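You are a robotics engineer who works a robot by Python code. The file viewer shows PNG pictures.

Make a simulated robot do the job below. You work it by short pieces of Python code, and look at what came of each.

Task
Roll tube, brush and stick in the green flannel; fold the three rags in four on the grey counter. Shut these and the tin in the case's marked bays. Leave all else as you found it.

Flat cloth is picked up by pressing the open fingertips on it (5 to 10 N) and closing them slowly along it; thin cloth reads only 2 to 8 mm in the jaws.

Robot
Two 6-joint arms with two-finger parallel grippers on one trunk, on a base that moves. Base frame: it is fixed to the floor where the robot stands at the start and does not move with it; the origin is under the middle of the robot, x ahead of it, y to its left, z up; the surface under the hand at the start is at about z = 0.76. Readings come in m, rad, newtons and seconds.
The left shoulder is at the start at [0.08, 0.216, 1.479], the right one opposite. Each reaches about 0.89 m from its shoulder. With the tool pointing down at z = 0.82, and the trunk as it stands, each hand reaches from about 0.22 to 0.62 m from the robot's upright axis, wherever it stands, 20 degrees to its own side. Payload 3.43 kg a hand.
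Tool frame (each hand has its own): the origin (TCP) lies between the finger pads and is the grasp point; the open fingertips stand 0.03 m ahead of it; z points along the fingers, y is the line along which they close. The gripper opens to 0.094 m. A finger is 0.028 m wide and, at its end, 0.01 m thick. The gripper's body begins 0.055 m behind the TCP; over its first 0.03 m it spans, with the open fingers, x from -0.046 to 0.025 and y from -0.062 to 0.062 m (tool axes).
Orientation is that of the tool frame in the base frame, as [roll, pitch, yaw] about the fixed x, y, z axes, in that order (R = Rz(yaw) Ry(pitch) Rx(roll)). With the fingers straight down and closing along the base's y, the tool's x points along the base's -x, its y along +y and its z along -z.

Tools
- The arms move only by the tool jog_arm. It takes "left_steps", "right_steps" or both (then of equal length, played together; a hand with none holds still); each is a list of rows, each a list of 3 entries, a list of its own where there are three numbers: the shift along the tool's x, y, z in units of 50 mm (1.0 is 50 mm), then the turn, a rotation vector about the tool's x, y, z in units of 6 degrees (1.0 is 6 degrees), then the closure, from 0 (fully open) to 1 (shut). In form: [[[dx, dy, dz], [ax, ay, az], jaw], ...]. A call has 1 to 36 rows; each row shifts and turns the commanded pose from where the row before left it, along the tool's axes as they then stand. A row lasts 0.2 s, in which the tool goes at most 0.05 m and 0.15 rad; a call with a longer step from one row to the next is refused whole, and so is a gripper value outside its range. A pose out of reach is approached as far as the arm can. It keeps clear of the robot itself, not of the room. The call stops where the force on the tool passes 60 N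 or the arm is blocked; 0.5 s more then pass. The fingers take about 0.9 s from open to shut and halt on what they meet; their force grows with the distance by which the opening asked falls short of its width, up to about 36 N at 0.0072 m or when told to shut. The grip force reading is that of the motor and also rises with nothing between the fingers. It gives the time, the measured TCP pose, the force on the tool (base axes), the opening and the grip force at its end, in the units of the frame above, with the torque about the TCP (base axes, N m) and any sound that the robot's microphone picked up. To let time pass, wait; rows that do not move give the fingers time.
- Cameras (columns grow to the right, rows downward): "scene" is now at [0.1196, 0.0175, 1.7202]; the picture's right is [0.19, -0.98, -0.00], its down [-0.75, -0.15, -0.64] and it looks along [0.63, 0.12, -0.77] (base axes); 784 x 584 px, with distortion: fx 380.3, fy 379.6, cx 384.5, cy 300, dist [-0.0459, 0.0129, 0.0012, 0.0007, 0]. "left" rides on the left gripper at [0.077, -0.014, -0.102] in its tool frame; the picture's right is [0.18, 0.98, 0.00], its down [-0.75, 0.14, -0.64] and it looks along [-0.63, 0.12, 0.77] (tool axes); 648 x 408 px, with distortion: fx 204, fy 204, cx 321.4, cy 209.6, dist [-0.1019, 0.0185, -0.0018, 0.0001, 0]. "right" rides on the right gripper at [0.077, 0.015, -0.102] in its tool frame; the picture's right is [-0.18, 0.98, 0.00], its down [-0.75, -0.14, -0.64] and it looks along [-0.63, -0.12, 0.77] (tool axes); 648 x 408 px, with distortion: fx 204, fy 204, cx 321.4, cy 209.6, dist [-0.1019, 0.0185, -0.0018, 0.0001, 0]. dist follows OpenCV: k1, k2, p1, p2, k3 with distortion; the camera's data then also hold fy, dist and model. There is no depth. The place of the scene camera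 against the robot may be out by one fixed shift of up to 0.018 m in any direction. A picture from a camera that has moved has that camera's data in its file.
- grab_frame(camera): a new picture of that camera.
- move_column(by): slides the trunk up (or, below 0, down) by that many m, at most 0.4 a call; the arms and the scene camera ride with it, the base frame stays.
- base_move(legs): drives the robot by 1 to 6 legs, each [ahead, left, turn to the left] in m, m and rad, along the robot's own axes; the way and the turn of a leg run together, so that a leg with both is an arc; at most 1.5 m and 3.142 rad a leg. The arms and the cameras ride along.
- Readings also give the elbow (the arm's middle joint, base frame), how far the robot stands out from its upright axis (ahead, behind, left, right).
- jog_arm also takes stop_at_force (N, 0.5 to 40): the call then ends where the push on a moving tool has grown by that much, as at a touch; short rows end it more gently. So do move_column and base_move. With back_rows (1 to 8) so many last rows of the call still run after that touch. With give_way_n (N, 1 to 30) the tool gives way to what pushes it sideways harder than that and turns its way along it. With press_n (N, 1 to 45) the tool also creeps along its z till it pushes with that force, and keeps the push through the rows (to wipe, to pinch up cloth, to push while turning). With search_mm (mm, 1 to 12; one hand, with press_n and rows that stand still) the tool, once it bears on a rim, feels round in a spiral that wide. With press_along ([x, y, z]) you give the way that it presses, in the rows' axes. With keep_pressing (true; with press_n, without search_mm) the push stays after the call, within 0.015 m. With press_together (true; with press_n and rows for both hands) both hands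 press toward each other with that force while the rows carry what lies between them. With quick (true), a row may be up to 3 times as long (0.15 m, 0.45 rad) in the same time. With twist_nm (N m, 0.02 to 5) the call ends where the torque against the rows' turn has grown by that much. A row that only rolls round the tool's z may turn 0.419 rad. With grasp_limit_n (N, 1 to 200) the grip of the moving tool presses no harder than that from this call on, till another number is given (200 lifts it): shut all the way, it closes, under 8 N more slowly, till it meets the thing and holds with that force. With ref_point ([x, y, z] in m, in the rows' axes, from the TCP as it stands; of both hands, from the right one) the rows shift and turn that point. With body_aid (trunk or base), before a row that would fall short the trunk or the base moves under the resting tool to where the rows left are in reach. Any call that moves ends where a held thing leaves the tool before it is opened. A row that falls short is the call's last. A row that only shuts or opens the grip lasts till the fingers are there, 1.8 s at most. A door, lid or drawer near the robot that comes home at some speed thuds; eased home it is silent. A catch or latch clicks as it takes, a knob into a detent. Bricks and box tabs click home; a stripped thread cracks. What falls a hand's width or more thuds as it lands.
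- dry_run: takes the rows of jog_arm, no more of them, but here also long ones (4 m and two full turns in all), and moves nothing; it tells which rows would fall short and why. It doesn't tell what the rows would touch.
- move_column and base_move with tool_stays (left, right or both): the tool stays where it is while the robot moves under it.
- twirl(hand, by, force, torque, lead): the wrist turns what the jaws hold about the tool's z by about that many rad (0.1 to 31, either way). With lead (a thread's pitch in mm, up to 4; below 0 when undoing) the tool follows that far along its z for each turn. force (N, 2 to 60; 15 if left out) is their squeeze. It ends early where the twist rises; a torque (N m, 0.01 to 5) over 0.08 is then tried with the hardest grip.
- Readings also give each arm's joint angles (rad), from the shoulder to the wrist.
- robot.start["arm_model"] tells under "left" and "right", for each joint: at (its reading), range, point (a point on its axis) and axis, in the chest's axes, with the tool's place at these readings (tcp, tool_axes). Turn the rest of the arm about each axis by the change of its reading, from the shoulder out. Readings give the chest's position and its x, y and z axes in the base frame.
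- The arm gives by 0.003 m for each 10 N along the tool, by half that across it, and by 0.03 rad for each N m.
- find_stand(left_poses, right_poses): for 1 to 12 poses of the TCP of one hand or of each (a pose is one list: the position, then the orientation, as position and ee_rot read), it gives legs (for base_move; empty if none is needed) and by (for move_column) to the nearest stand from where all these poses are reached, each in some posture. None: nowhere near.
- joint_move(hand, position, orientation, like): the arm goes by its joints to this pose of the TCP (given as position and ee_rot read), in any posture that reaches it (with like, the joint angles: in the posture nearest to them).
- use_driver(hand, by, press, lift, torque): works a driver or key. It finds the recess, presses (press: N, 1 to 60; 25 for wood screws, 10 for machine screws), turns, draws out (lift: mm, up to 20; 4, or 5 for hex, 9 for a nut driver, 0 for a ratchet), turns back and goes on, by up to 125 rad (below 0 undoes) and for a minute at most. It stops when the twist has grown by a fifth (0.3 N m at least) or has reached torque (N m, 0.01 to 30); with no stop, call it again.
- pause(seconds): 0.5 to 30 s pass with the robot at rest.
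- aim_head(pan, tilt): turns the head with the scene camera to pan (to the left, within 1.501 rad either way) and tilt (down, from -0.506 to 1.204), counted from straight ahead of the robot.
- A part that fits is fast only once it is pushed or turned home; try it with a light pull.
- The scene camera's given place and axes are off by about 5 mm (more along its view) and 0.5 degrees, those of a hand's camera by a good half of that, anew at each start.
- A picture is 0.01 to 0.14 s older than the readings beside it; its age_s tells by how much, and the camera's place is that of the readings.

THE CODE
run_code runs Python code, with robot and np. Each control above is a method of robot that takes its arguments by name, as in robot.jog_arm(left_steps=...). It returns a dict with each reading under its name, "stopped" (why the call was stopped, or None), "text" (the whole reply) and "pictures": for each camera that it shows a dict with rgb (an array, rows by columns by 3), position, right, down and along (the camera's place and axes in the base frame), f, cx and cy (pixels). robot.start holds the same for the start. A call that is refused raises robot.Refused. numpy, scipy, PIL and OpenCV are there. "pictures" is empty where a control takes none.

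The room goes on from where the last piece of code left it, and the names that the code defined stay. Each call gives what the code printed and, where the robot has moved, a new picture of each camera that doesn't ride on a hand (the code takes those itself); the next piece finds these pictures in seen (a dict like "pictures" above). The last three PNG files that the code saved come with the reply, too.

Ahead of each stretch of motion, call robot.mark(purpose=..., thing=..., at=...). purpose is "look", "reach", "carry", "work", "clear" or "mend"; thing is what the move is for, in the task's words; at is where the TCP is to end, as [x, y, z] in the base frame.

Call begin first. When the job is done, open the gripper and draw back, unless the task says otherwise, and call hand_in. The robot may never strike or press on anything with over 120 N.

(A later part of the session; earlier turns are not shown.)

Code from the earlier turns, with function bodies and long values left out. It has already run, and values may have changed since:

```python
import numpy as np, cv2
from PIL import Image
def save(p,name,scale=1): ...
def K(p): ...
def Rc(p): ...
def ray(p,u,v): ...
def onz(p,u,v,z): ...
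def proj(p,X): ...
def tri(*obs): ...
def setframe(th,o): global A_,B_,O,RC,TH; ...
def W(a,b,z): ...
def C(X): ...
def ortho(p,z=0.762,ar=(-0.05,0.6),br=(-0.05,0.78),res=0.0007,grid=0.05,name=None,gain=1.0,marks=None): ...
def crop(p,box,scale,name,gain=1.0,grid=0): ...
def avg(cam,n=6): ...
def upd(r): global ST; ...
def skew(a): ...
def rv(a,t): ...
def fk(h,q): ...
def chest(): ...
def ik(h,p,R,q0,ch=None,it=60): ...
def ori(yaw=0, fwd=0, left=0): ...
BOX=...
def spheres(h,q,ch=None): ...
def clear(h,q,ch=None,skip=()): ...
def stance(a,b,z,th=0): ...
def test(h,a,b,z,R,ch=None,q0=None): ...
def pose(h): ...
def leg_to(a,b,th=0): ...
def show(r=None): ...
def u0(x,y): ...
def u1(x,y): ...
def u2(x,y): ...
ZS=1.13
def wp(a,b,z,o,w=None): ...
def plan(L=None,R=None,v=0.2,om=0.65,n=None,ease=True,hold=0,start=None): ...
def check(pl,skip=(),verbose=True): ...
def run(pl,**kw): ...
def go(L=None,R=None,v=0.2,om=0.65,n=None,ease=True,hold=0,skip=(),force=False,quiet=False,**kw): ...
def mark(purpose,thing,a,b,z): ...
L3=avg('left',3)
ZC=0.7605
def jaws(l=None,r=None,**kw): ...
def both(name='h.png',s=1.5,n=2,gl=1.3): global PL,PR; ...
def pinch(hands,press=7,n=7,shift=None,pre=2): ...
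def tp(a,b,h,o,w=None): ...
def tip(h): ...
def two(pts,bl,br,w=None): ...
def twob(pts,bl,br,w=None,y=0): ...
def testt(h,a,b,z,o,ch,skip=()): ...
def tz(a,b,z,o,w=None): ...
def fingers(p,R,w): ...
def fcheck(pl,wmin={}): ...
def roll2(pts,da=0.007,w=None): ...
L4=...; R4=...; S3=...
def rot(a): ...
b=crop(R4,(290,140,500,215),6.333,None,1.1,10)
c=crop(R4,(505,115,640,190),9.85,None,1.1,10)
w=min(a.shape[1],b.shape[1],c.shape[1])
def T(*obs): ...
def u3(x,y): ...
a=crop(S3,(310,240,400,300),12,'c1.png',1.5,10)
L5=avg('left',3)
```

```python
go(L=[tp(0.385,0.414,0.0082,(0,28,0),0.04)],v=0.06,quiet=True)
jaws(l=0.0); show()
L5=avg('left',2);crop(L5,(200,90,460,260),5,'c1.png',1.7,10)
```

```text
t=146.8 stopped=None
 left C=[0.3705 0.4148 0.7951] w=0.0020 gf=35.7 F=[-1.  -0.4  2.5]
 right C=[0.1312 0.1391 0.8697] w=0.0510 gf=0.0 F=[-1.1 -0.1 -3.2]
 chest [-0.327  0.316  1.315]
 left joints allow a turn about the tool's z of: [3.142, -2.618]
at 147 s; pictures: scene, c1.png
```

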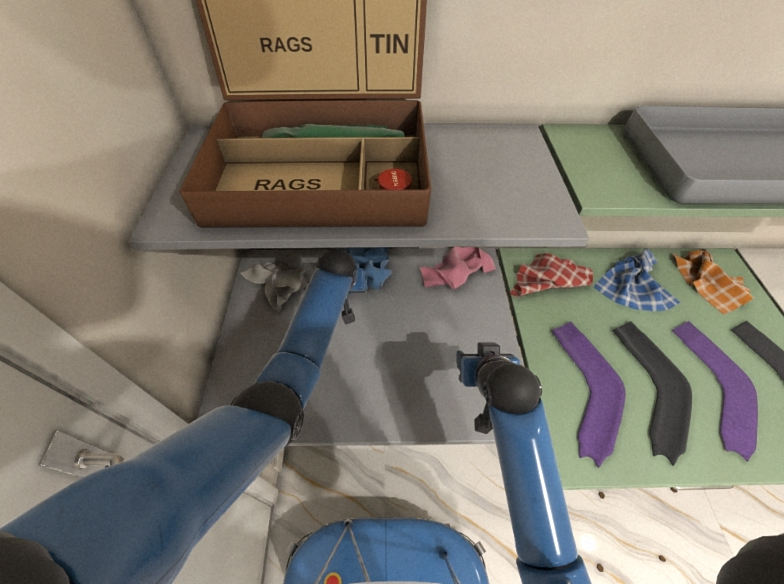

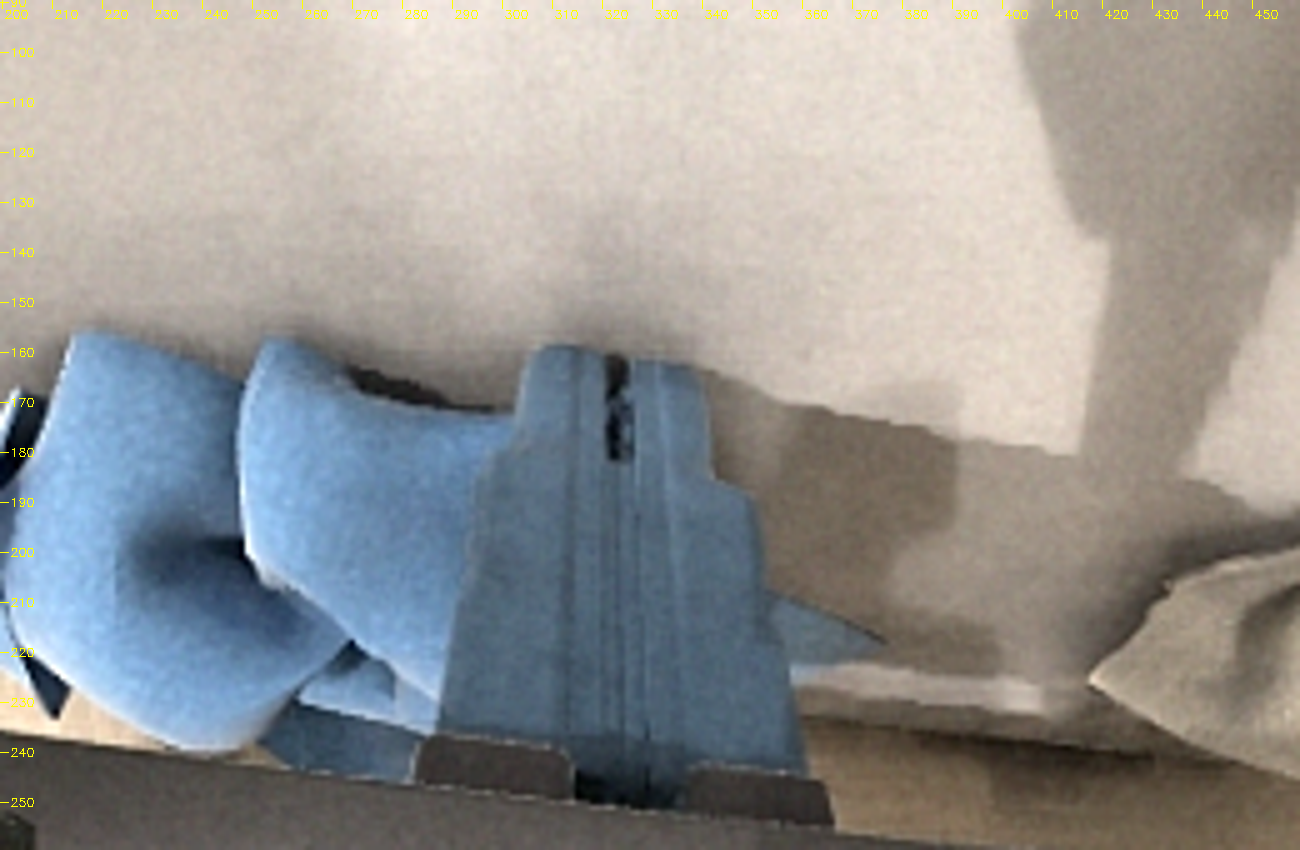

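```python
mark('carry','blue rag',0.11,0.41,1.11)
go(L=[tp(0.365,0.414,0.045,(0,30,0)),tp(0.27,0.412,0.11,(0,36,0)),tp(0.13,0.41,0.165,(0,42,0))],
   R=[tp(0.145,0.145,0.08,(18,38,5)),tp(0.135,0.16,0.07,(55,36,15)),tp(0.12,0.18,0.06,(90,35,25),0.04)],v=0.16,om=0.7)
upd(robot.move_column(by=0.16)); show()
def cams(n=3):
    global PL,PR,PS
    PL=avg('left',n);PR=avg('right',n);PS=avg('scene',n)
def hv(name='h.png',s=2,gl=1.3):
    a=np.clip(PL['rgb']*gl,0,255).astype(np.uint8)
    im=Image.fromarray(np.vstack([a[:300],PR['rgb'][:300]])); im.resize((int(im.width*s),int(im.height*s)),Image.BICUBIC).save(name)
cams();hv();crop(PS,(250,300,450,470),6,'c1.png',1.4,10)
```

```text
left rows 12 ikerr 0.0000@2 clear (0.019, 'fore-shelf', 5) dq 0.15 qend [-0.51 -0.19  2.35 -0.33 -1.5   0.41]
right rows 12 ikerr 0.0001@12 clear (0.091, 'body-counter', 12) dq 0.17 qend [ 0.01 -0.34  2.13  0.39 -1.17 -1.48]
arm-arm (0.172, 'cam', 'body', 8)
t=149.6 stopped=None
 left C=[0.1088 0.4117 0.9465] w=0.0020 gf=36.0 F=[0.5 1.1 1.4]
 right C=[0.1026 0.1699 0.8428] w=0.0410 gf=0.0 F=[-1.5 -1.2 -2.1]
 chest [-0.328  0.316  1.315]
 left joints allow a turn about the tool's z of: [3.316, -2.443]
 right joints allow a turn about the tool's z of: [4.363, -1.396]
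t=152.2 stopped=None
 left C=[0.1093 0.4116 1.106 ] w=0.0020 gf=36.0 F=[-2.4 -0.3  2. ]
 right C=[0.1028 0.1697 1.0019] w=0.0410 gf=0.1 F=[-1.2  0.9 -2.9]
 chest [-0.327  0.316  1.474]
at 152 s; pictures: scene, h.png, c1.png
```

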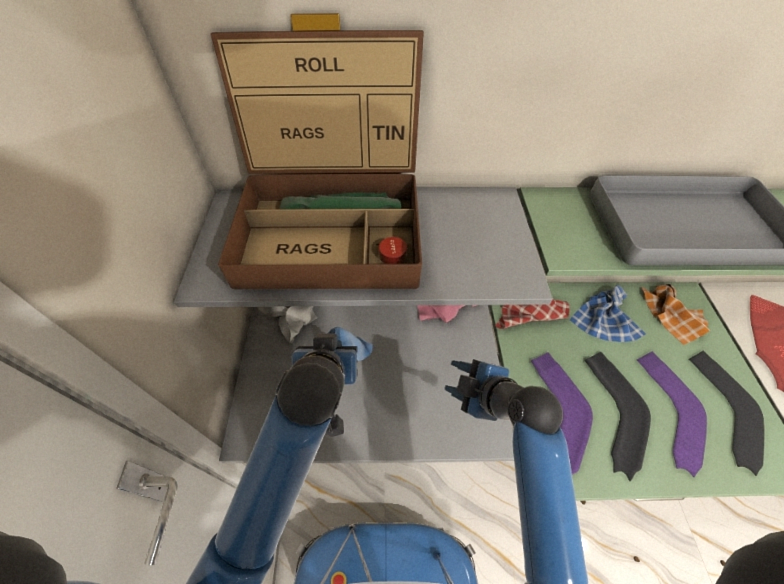

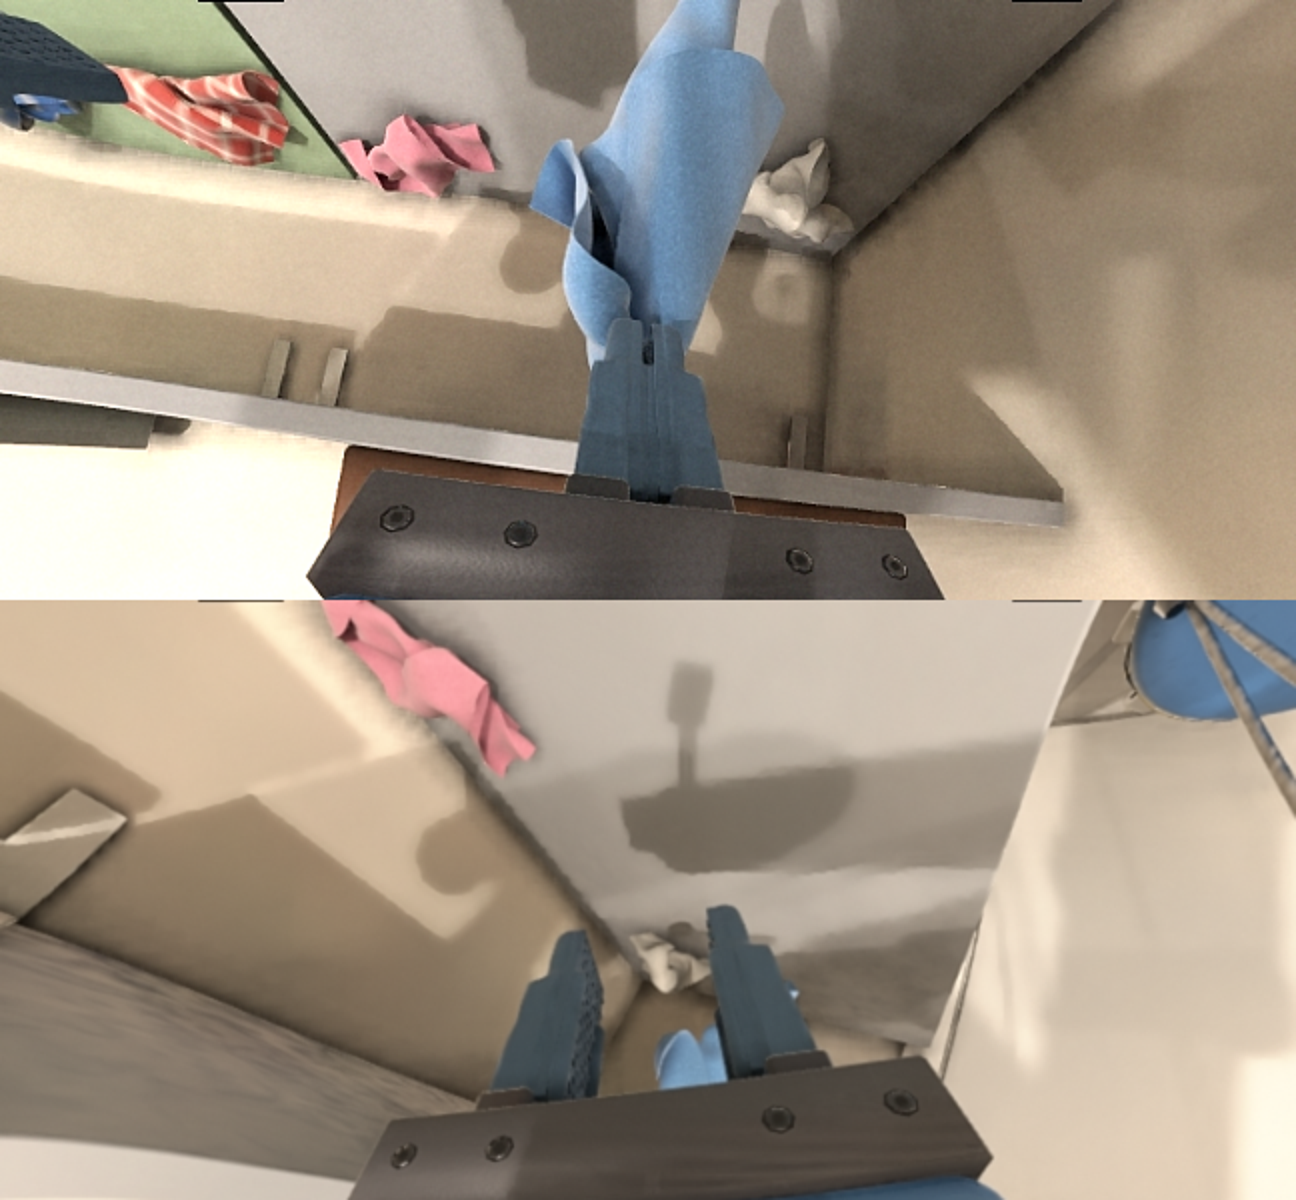

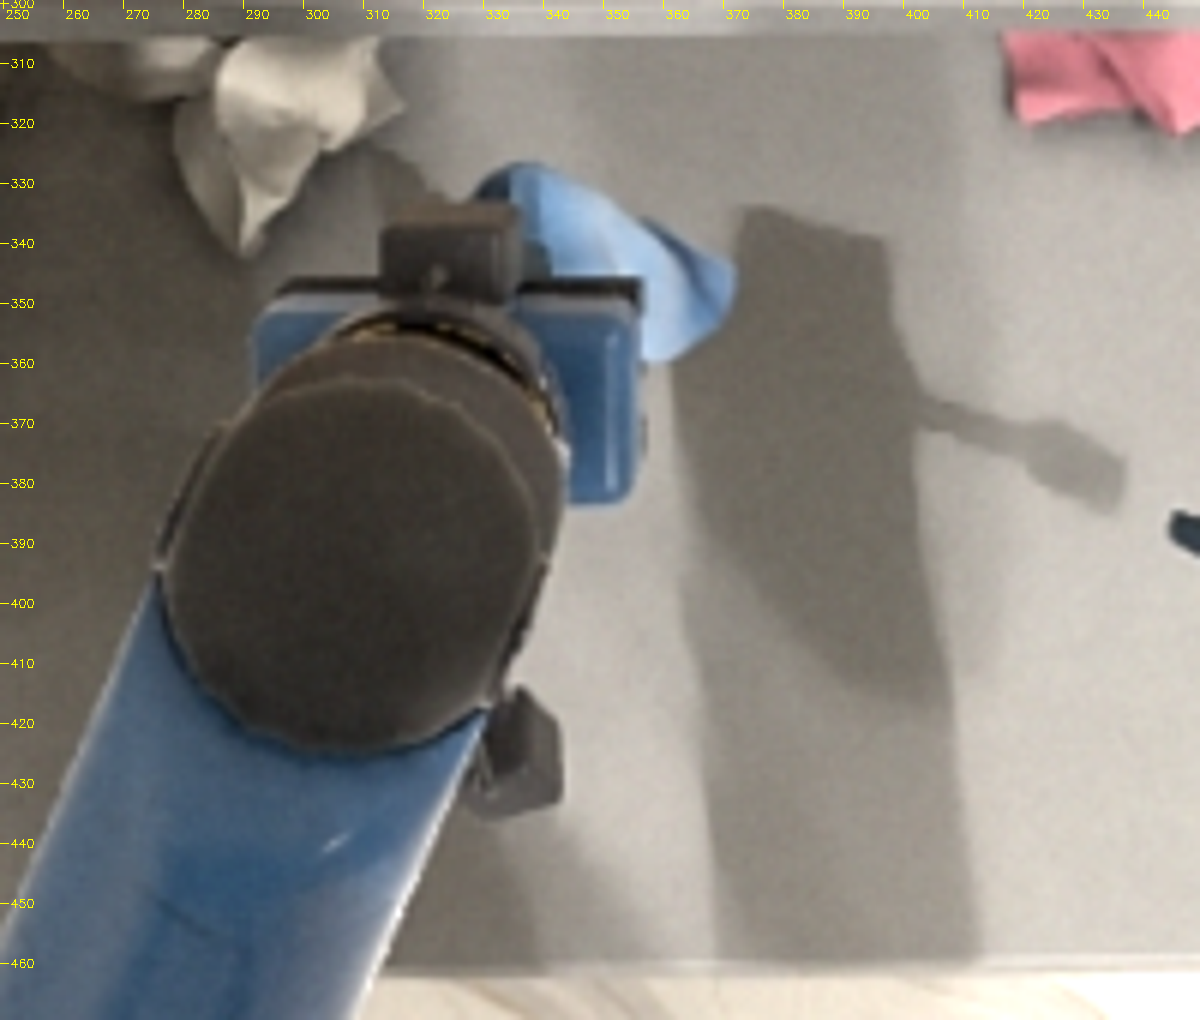

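```python
print(C(PL['position'])-[0,0,ZC],C(PR['position'])-[0,0,ZC],C(PS['position'])-[0,0,ZC],tip('left'))
def epi(p,u,v,q,img,box,scale,ts=np.arange(0.08,0.45,0.02),col=(255,0,0)):
    o,d=ray(p,u,v)
    for t in ts:
        x=proj(q,o+t*d)[0]
        c=(int((x[0]-box[0]+0.5)*scale),int((x[1]-box[1]+0.5)*scale))
        if abs(c[0])<5000 and abs(c[1])<5000:
            cv2.circle(img,c,2,col,-1); cv2.putText(img,'%d'%round(t*100),(c[0]+3,c[1]),0,0.35,col,1)
for n,(u,v) in {'A':(265.5,102.5),'B':(285,69),'Cc':(391,55)}.items():
    o,d=ray(PL,u,v); print(n,[(round(t,2),(C(o+t*d)-[0,0,ZC]).round(3).tolist()) for t in(0.2,0.24,0.28,0.32)])
box=(310,310,400,390);im=crop(PS,box,8,None,1.4,10);epi(PL,265.5,102.5,PS,im,box,8);epi(PL,285,69,PS,im,box,8,col=(0,255,0))
box2=(310,175,400,255);im2=crop(PR,box2,8,None,1.2,10);epi(PL,265.5,102.5,PR,im2,box2,8);epi(PL,285,69,PR,im2,box2,8,col=(0,255,0))
Image.fromarray(np.hstack([im,im2])).save('c1.png')
crop(PL,(240,0,410,190),6,'c2.png',1.4,10)
```

```text
[-0.01604622  0.39789632  0.3694    ] [0.03245128 0.06808799 0.2766    ] [-0.21228558  0.3165213   0.9487    ] [0.1294 0.4114 0.3233]
A [(0.2, [0.146, 0.356, 0.26]), (0.24, [0.179, 0.347, 0.238]), (0.28, [0.211, 0.339, 0.216]), (0.32, [0.243, 0.331, 0.195])]
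B [(0.2, [0.131, 0.369, 0.236]), (0.24, [0.16, 0.364, 0.21]), (0.28, [0.189, 0.358, 0.183]), (0.32, [0.219, 0.352, 0.157])]
Cc [(0.2, [0.108, 0.451, 0.222]), (0.24, [0.133, 0.461, 0.192]), (0.28, [0.158, 0.472, 0.163]), (0.32, [0.183, 0.482, 0.133])]
at 152 s; pictures: c1.png, c2.png
```

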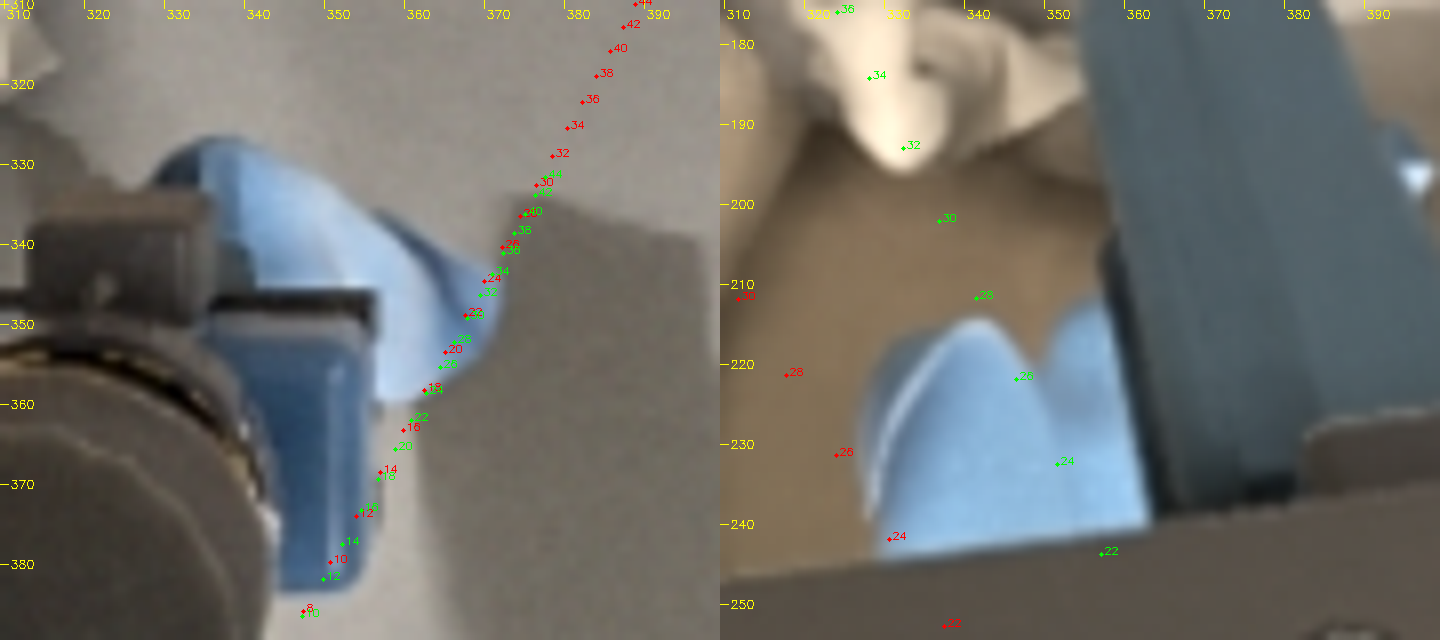

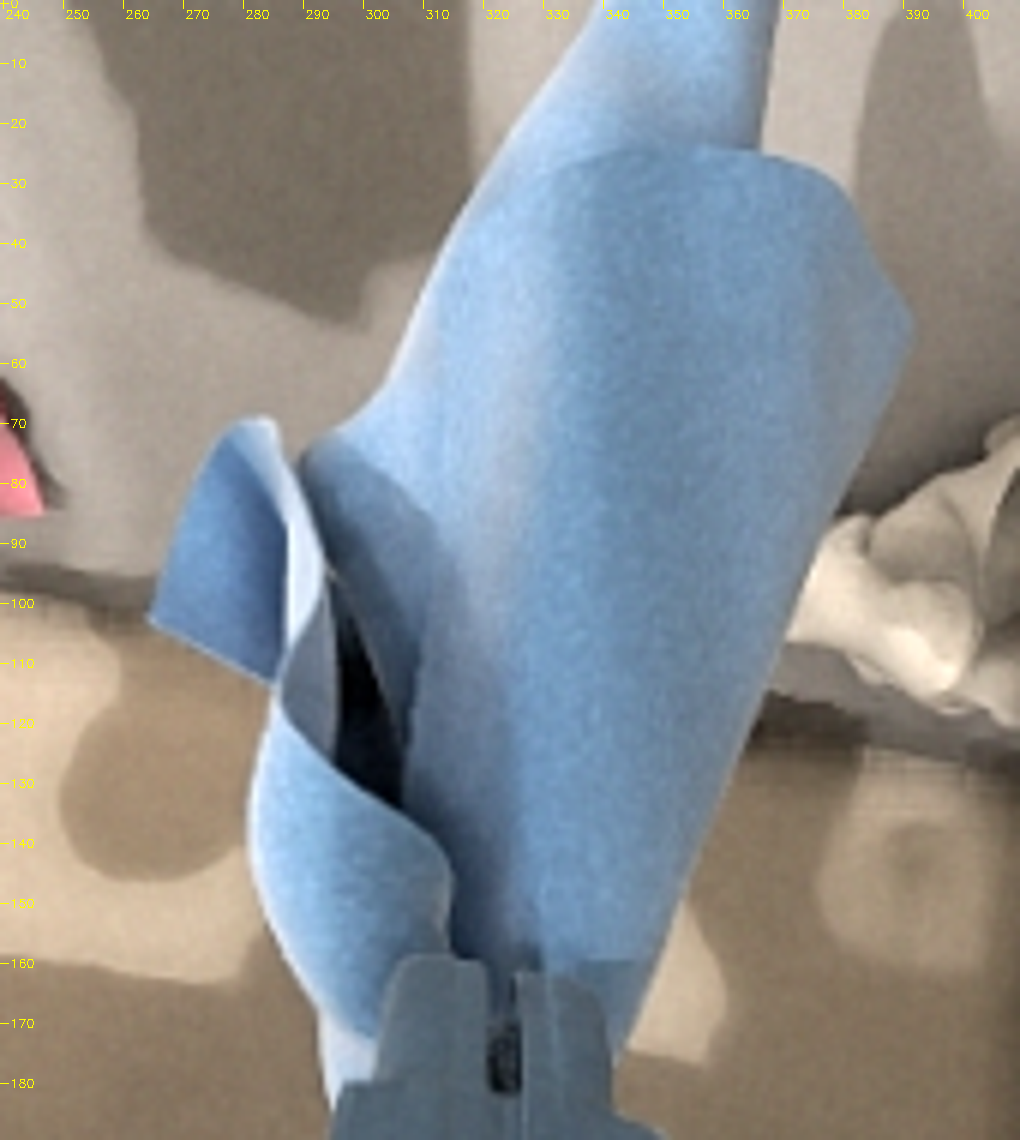

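```python
mark('reach','blue rag',0.14,0.23,0.97)
go(R=[tp(0.145,0.235,0.195,(90,25,60),0.07)],v=0.15,om=0.7)
cams();crop(PR,(200,30,480,260),4.5,'c1.png',1.2,10)
```

```text
right rows 6 ikerr 0.0000@2 clear (0.065, 'body-shelf', 4) dq 0.16 qend [ 0.17 -0.15  1.69  1.09 -1.27 -1.69]
arm-arm (0.176, 'body', 'body', 0)
t=154.6 stopped=None
 left C=[0.1095 0.4115 1.1065] w=0.0020 gf=35.7 F=[-2.4 -0.3  2. ]
 right C=[0.1327 0.2118 0.9697] w=0.0710 gf=0.2 F=[-4.2 -0.3 -2.6]
 chest [-0.327  0.316  1.474]
 right joints allow a turn about the tool's z of: [4.712, -1.222]
at 155 s; pictures: scene, c1.png
```

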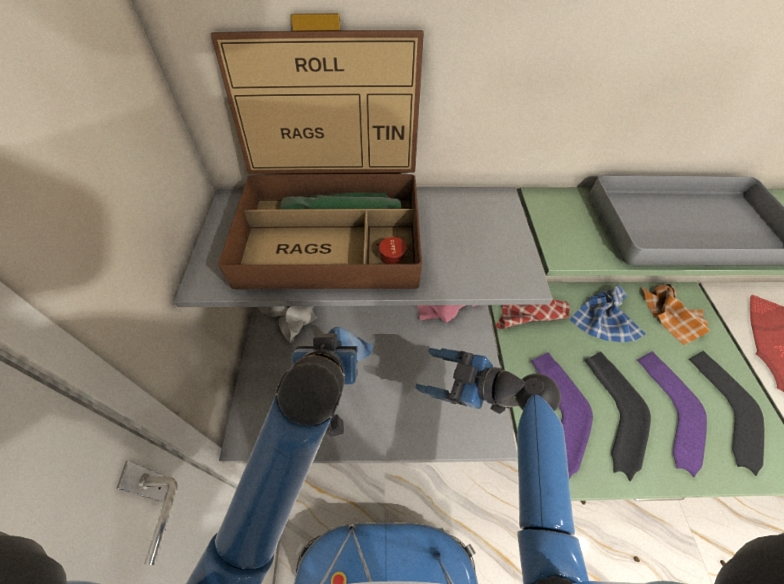

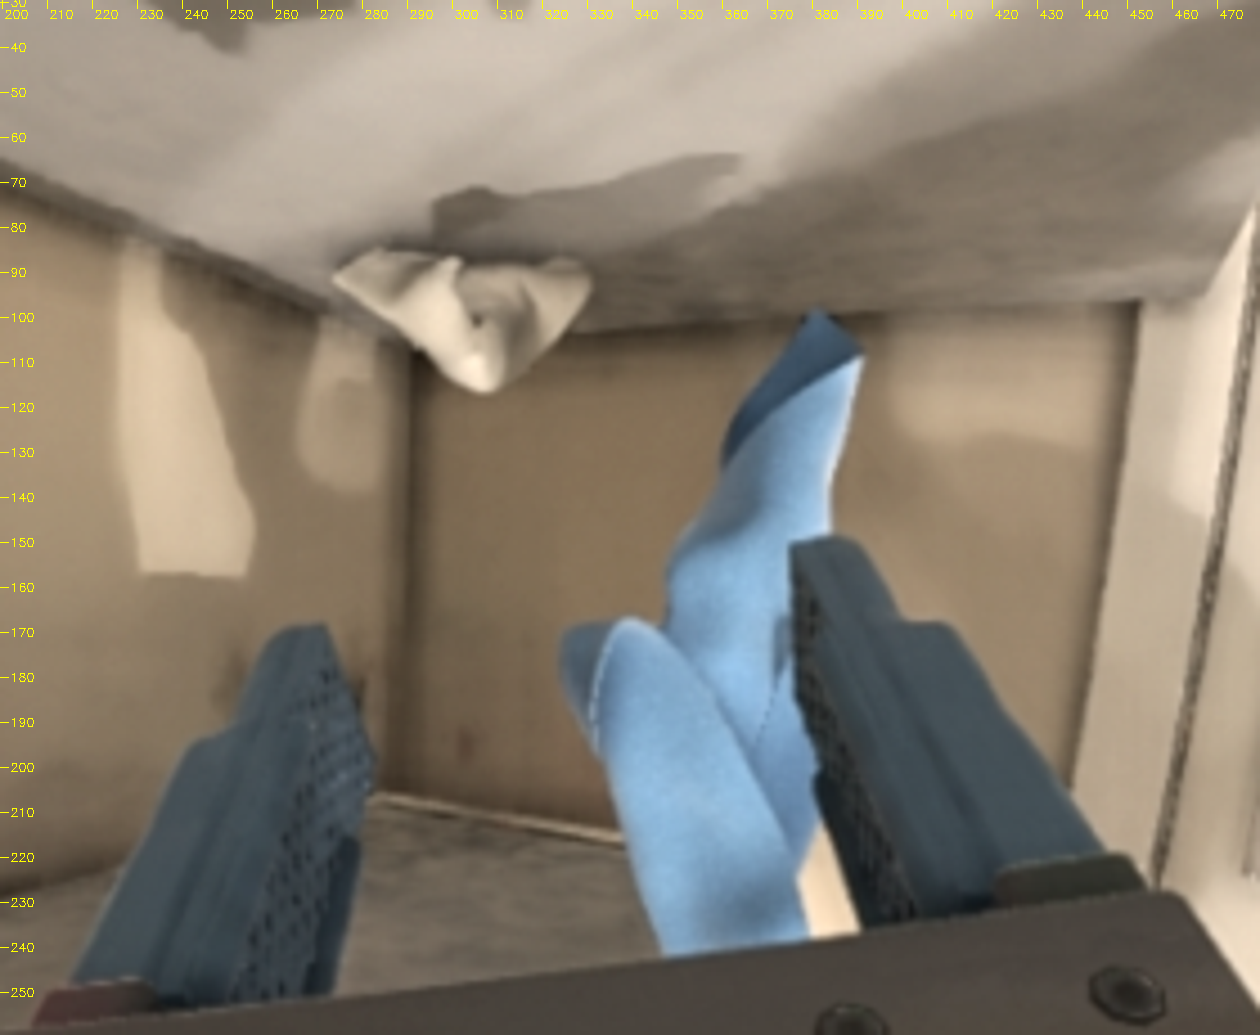

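```python
o,d=ray(PR,381,98)
for t in(0.28,0.32,0.36,0.40): print(t,(C(o+t*d)-[0,0,ZC]).round(3),proj(PL,o+t*d).round(0))
print('B',T((PL,283,69),(PR,340,167)))
box2=(310,140,400,250);im2=crop(PR,box2,9,None,1.3,10);epi(PL,265.5,102.5,PR,im2,box2,9,np.arange(0.2,0.34,0.01));epi(PL,283,69,PR,im2,box2,9,np.arange(0.2,0.34,0.01),col=(0,255,0));epi(PL,391,55,PR,im2,box2,9,np.arange(0.2,0.34,0.01),col=(255,255,0));epi(PL,355,24,PR,im2,box2,9,np.arange(0.2,0.34,0.01),col=(255,0,255))
Image.fromarray(im2).save('c1.png')
```

```text
0.28 [0.134 0.36  0.104] [[299. -35.]]
0.32 [0.142 0.398 0.092] [[335. -24.]]
0.36 [0.15  0.435 0.081] [[367. -14.]]
0.4 [0.158 0.472 0.069] [[394.  -5.]]
B (array([0.181, 0.358, 0.19 ]), [0.0015, 0.0015])
at 155 s; pictures: c1.png
```

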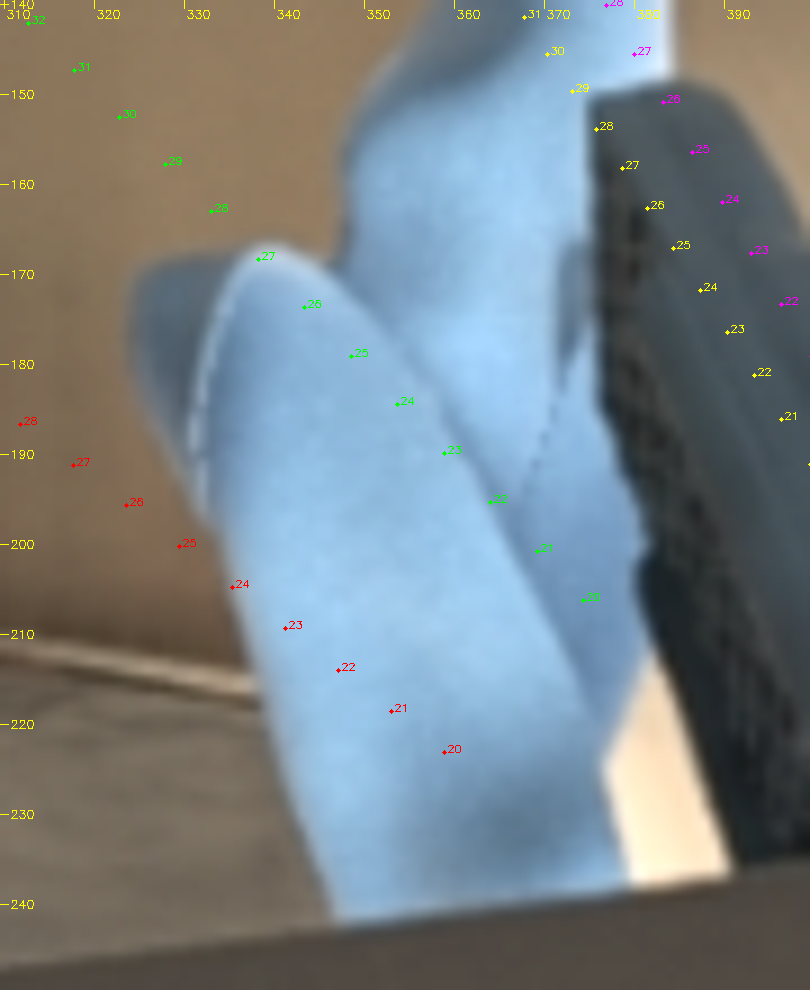

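```python
mark('reach','blue rag',0.135,0.34,0.94)
go(L=[tp(0.095,0.411,0.283,(0,42,0))],R=[tp(0.143,0.325,0.178,(90,12,55),0.04)],v=0.1,om=0.5,hold=2)
cams();a=crop(PR,(260,100,400,250),5,None,1.3,10);b=crop(PL,(220,30,360,180),5,None,1.4,10);Image.fromarray(np.hstack([a,b])).save('c1.png')
```

```text
left rows 8 ikerr 0.0001@1 clear (0.077, 'upper-handle', 0) dq 0.03 qend [-0.58 -0.33  2.33 -0.38 -1.37  0.53]
right rows 8 ikerr 0.0001@6 clear (0.056, 'body-shelf', 5) dq 0.06 qend [-0.1  -0.03  1.59  0.95 -1.27 -1.52]
arm-arm (0.114, 'body', 'body', 6)
t=156.5 stopped=None
 left C=[0.0745 0.4111 1.0659] w=0.0020 gf=35.3 F=[-0.9 -0.3  3.2]
 right C=[0.1367 0.301  0.9556] w=0.0391 gf=0.0 F=[-3.8 -1.  -2.5]
 chest [-0.327  0.316  1.474]
 left joints allow a turn about the tool's z of: [3.491, -2.443]
 right joints allow a turn about the tool's z of: [4.538, -1.396]
at 157 s; pictures: scene, c1.png
```

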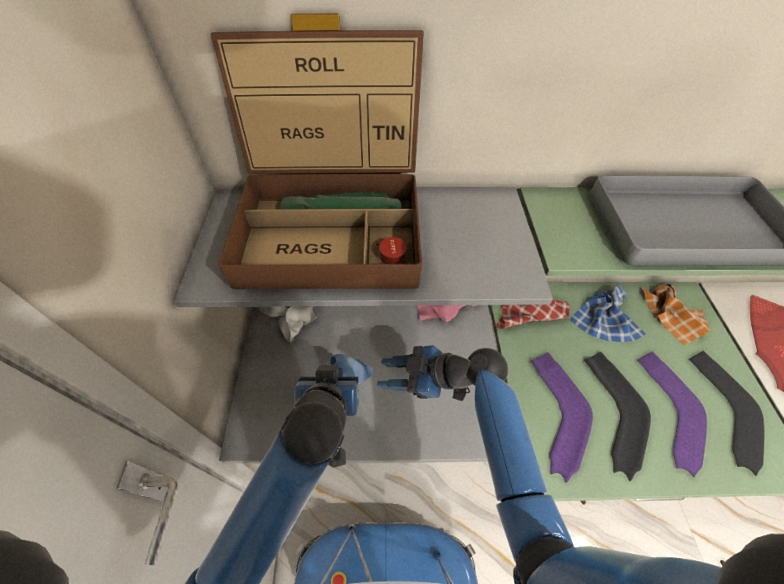

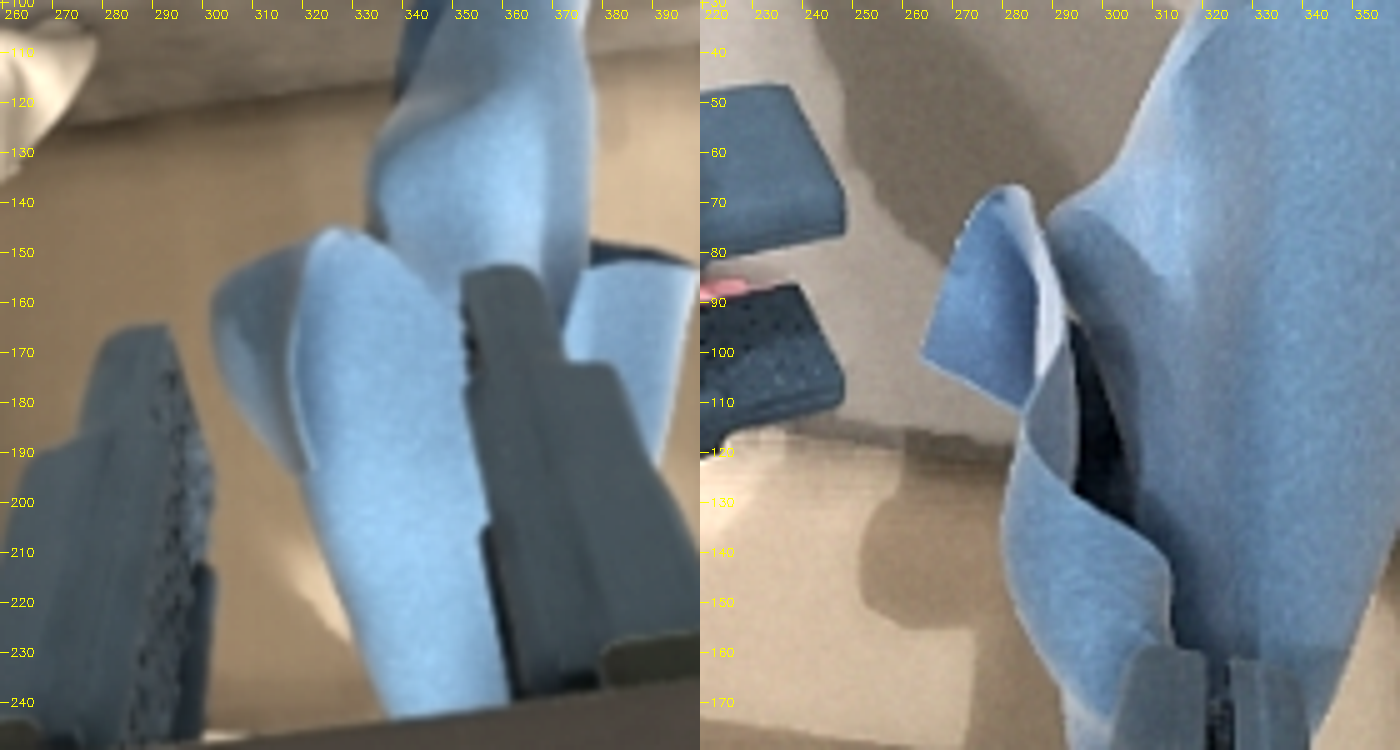

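```python
A,e=T((PL,263.5,101.5),(PR,322,193));Bp,e2=T((PL,281,66.5),(PR,326,145));print(A,e,Bp,e2)
print(T((PL,283,112),(PR,319,191)))
print(tip('right'))
```

```text
[0.15  0.344 0.192] [0.0015, 0.0015] [0.146 0.355 0.149] [0.0002, 0.0002]
(array([0.159, 0.365, 0.192]), [0.0033, 0.0033])
[0.1429 0.3252 0.1784]
at 157 s; pictures: none, as the robot has not moved
```

```python
go(R=[tp(0.149,0.345,0.187,(90,12,55),0.028),tp(0.152,0.358,0.181,(90,12,55),0.026)],v=0.05,quiet=True)
jaws(r=0);show()
cams(2);a=crop(PR,(260,100,400,250),5,None,1.3,10);b=crop(PL,(220,30,360,180),5,None,1.4,10);Image.fromarray(np.hstack([a,b])).save('c1.png')
```

```text
t=158.8 stopped=None
 left C=[0.0744 0.411  1.066 ] w=0.0020 gf=35.9 F=[-0.8 -0.4  3.2]
 right C=[0.1452 0.3339 0.9579] w=0.0017 gf=35.9 F=[-3.1 -0.  -2.9]
 chest [-0.328  0.316  1.474]
 right joints allow a turn about the tool's z of: [4.363, -1.396]
at 159 s; pictures: scene, c1.png
```

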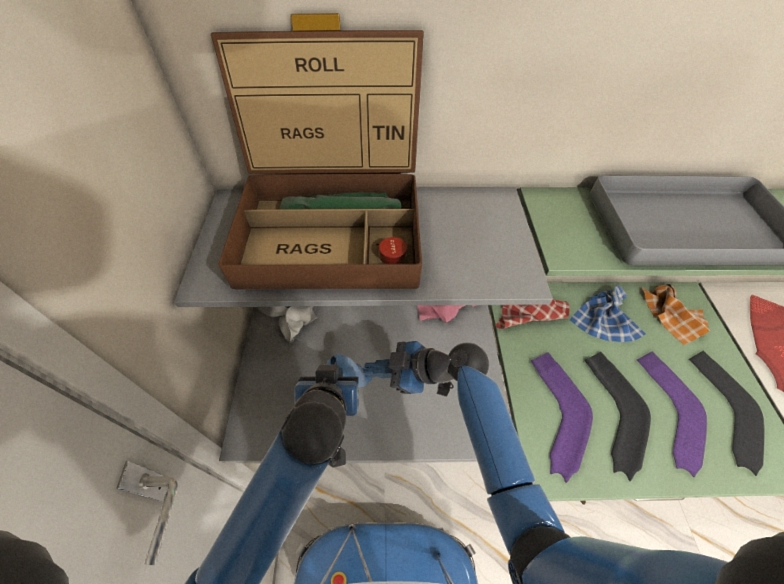

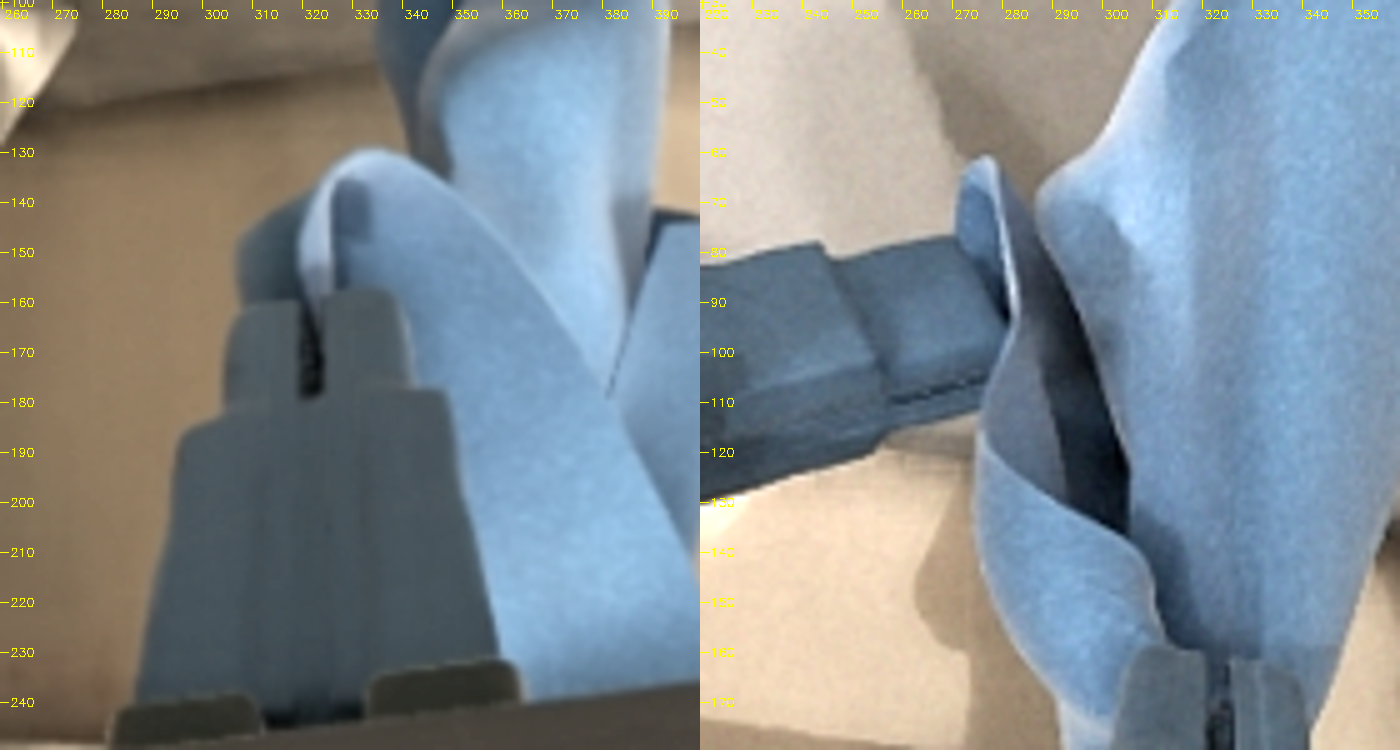

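```python
mark('work','blue rag',0.09,0.28,1.02)
go(L=[tp(0.10,0.415,0.265,(-45,38,-8)),tp(0.11,0.425,0.245,(-90,32,-18))],R=[tp(0.13,0.32,0.215,(90,22,40)),tp(0.11,0.285,0.245,(90,32,22))],v=0.1,om=0.7,hold=1)
cams();hv();crop(PS,(270,300,450,440),7,'c1.png',1.4,10)
```

```text
left rows 13 ikerr 0.0000@7 clear (0.077, 'upper-lwall', 0) dq 0.18 qend [-0.2  -0.3   2.23  0.16 -1.32 -1.28]
right rows 13 ikerr 0.0000@0 clear (0.041, 'body-shelf', 3) dq 0.09 qend [-0.44 -0.25  2.18  0.07 -1.26 -1.02]
arm-arm (0.061, 'body', 'body', 6)
t=162.1 stopped=None
 left C=[0.0935 0.4333 1.0299] w=0.0020 gf=36.1 F=[-1.2 -0.1  2. ]
 right C=[0.094  0.2752 1.0293] w=0.0017 gf=35.8 F=[-1.7 -0.  -2.2]
 chest [-0.328  0.316  1.474]
 left joints allow a turn about the tool's z of: [1.745, -4.189]
 right joints allow a turn about the tool's z of: [4.014, -1.92]
at 162 s; pictures: scene, h.png, c1.png
```

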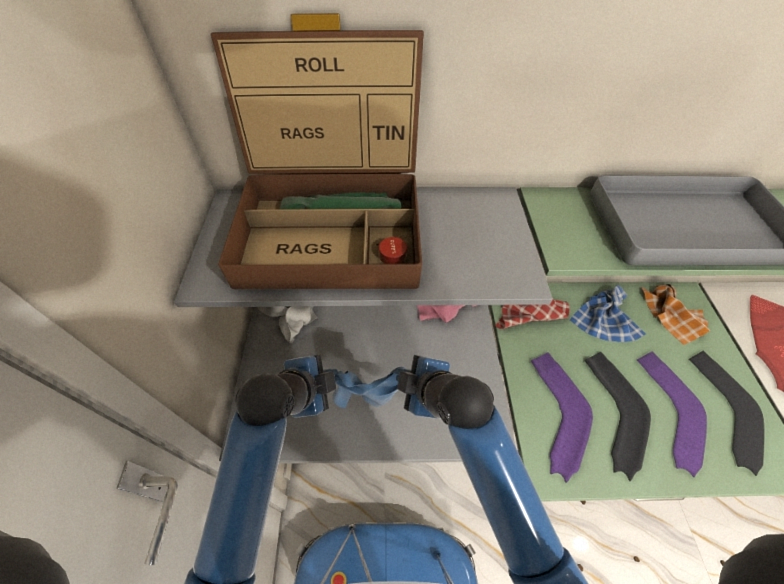

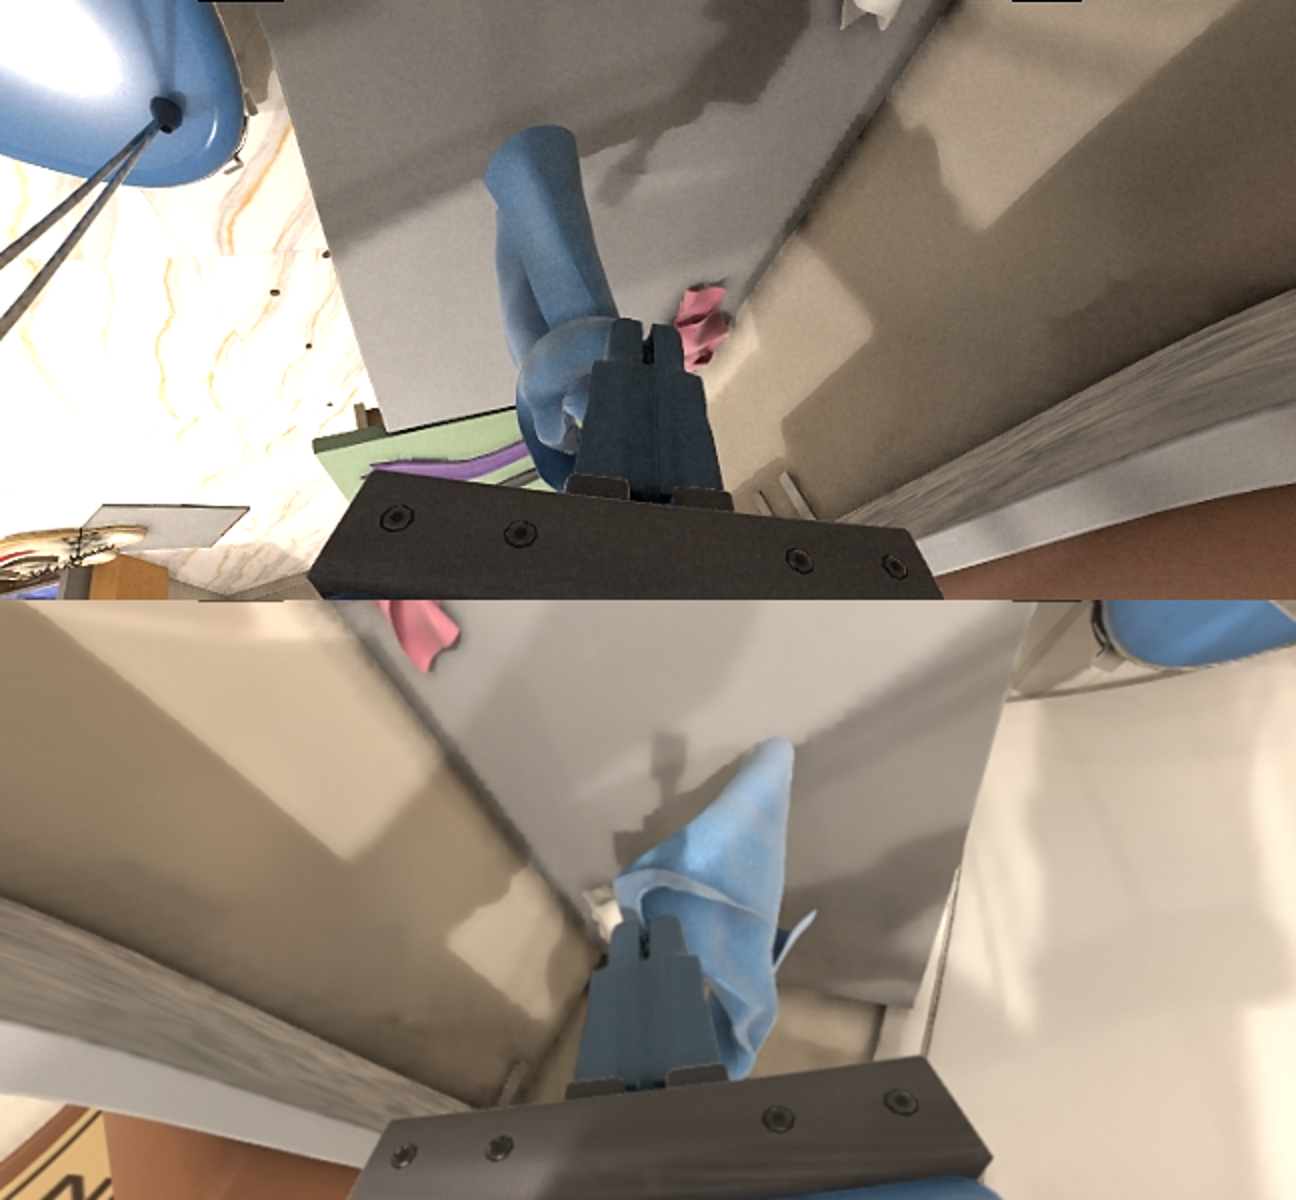

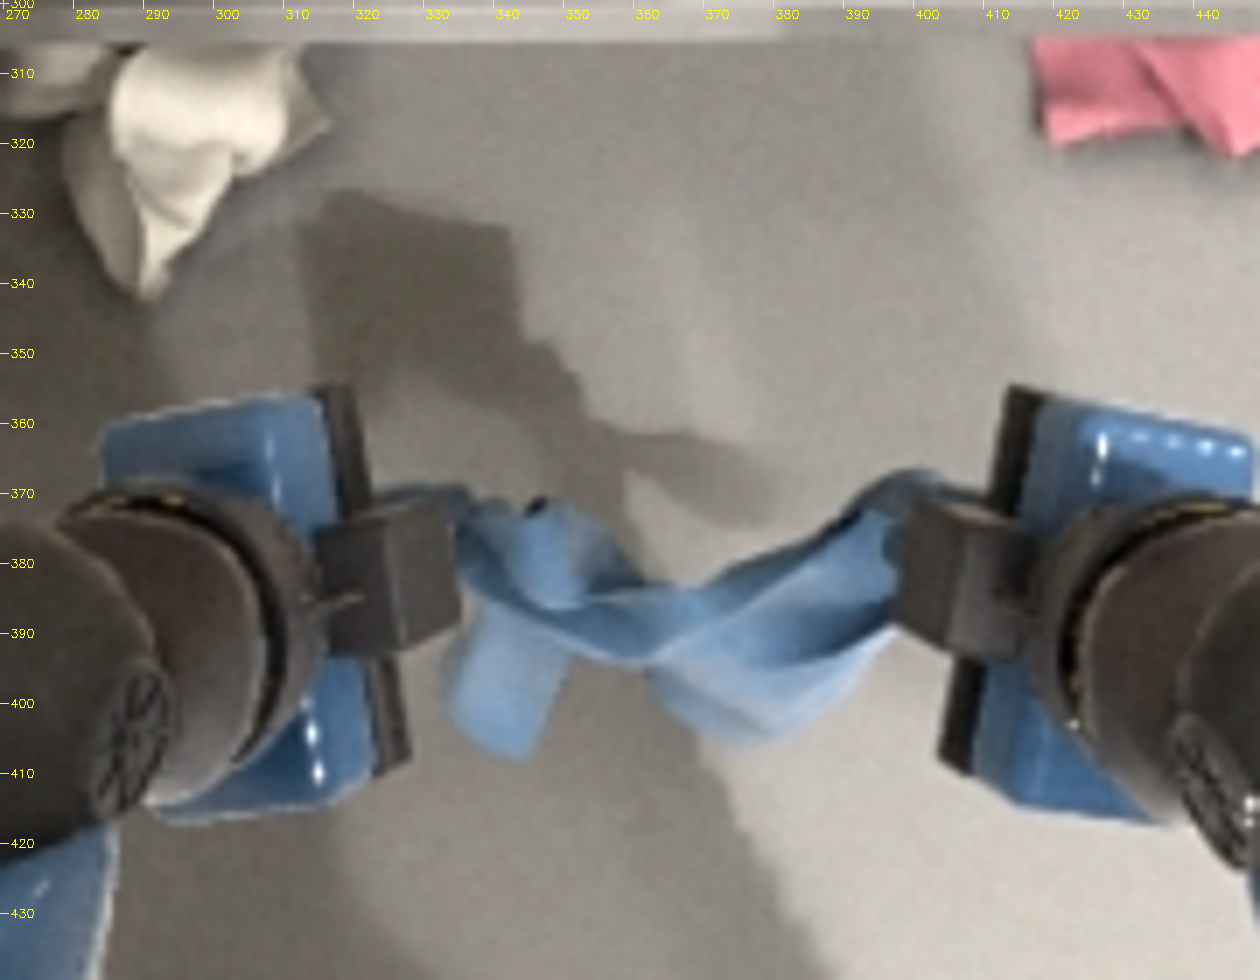

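```python
go(L=[tp(0.11,0.445,0.245,(-90,32,-18))],R=[tp(0.11,0.265,0.245,(90,32,20))],v=0.025,ease=False,stop_at_force=5)
cams();hv();crop(PS,(270,300,450,440),7,'c1.png',1.4,10)
```

```text
left rows 4 ikerr 0.0001@2 clear (0.084, 'body-shelf', 4) dq 0.02 qend [-0.11 -0.31  2.24  0.21 -1.33 -1.36]
right rows 4 ikerr 0.0000@4 clear (0.084, 'body-shelf', 4) dq 0.01 qend [-0.39 -0.26  2.2   0.07 -1.29 -1.08]
arm-arm (0.093, 'body', 'body', 0)
t=164.2 stopped=None
 left C=[0.095  0.4522 1.0293] w=0.0020 gf=35.7 F=[-0.6 -0.2  2. ]
 right C=[0.0944 0.2563 1.0292] w=0.0017 gf=35.8 F=[-2.1 -0.8 -1.3]
 chest [-0.327  0.316  1.474]
 left joints allow a turn about the tool's z of: [1.571, -4.363]
 right joints allow a turn about the tool's z of: [4.014, -1.92]
at 165 s; pictures: scene, h.png, c1.png
```

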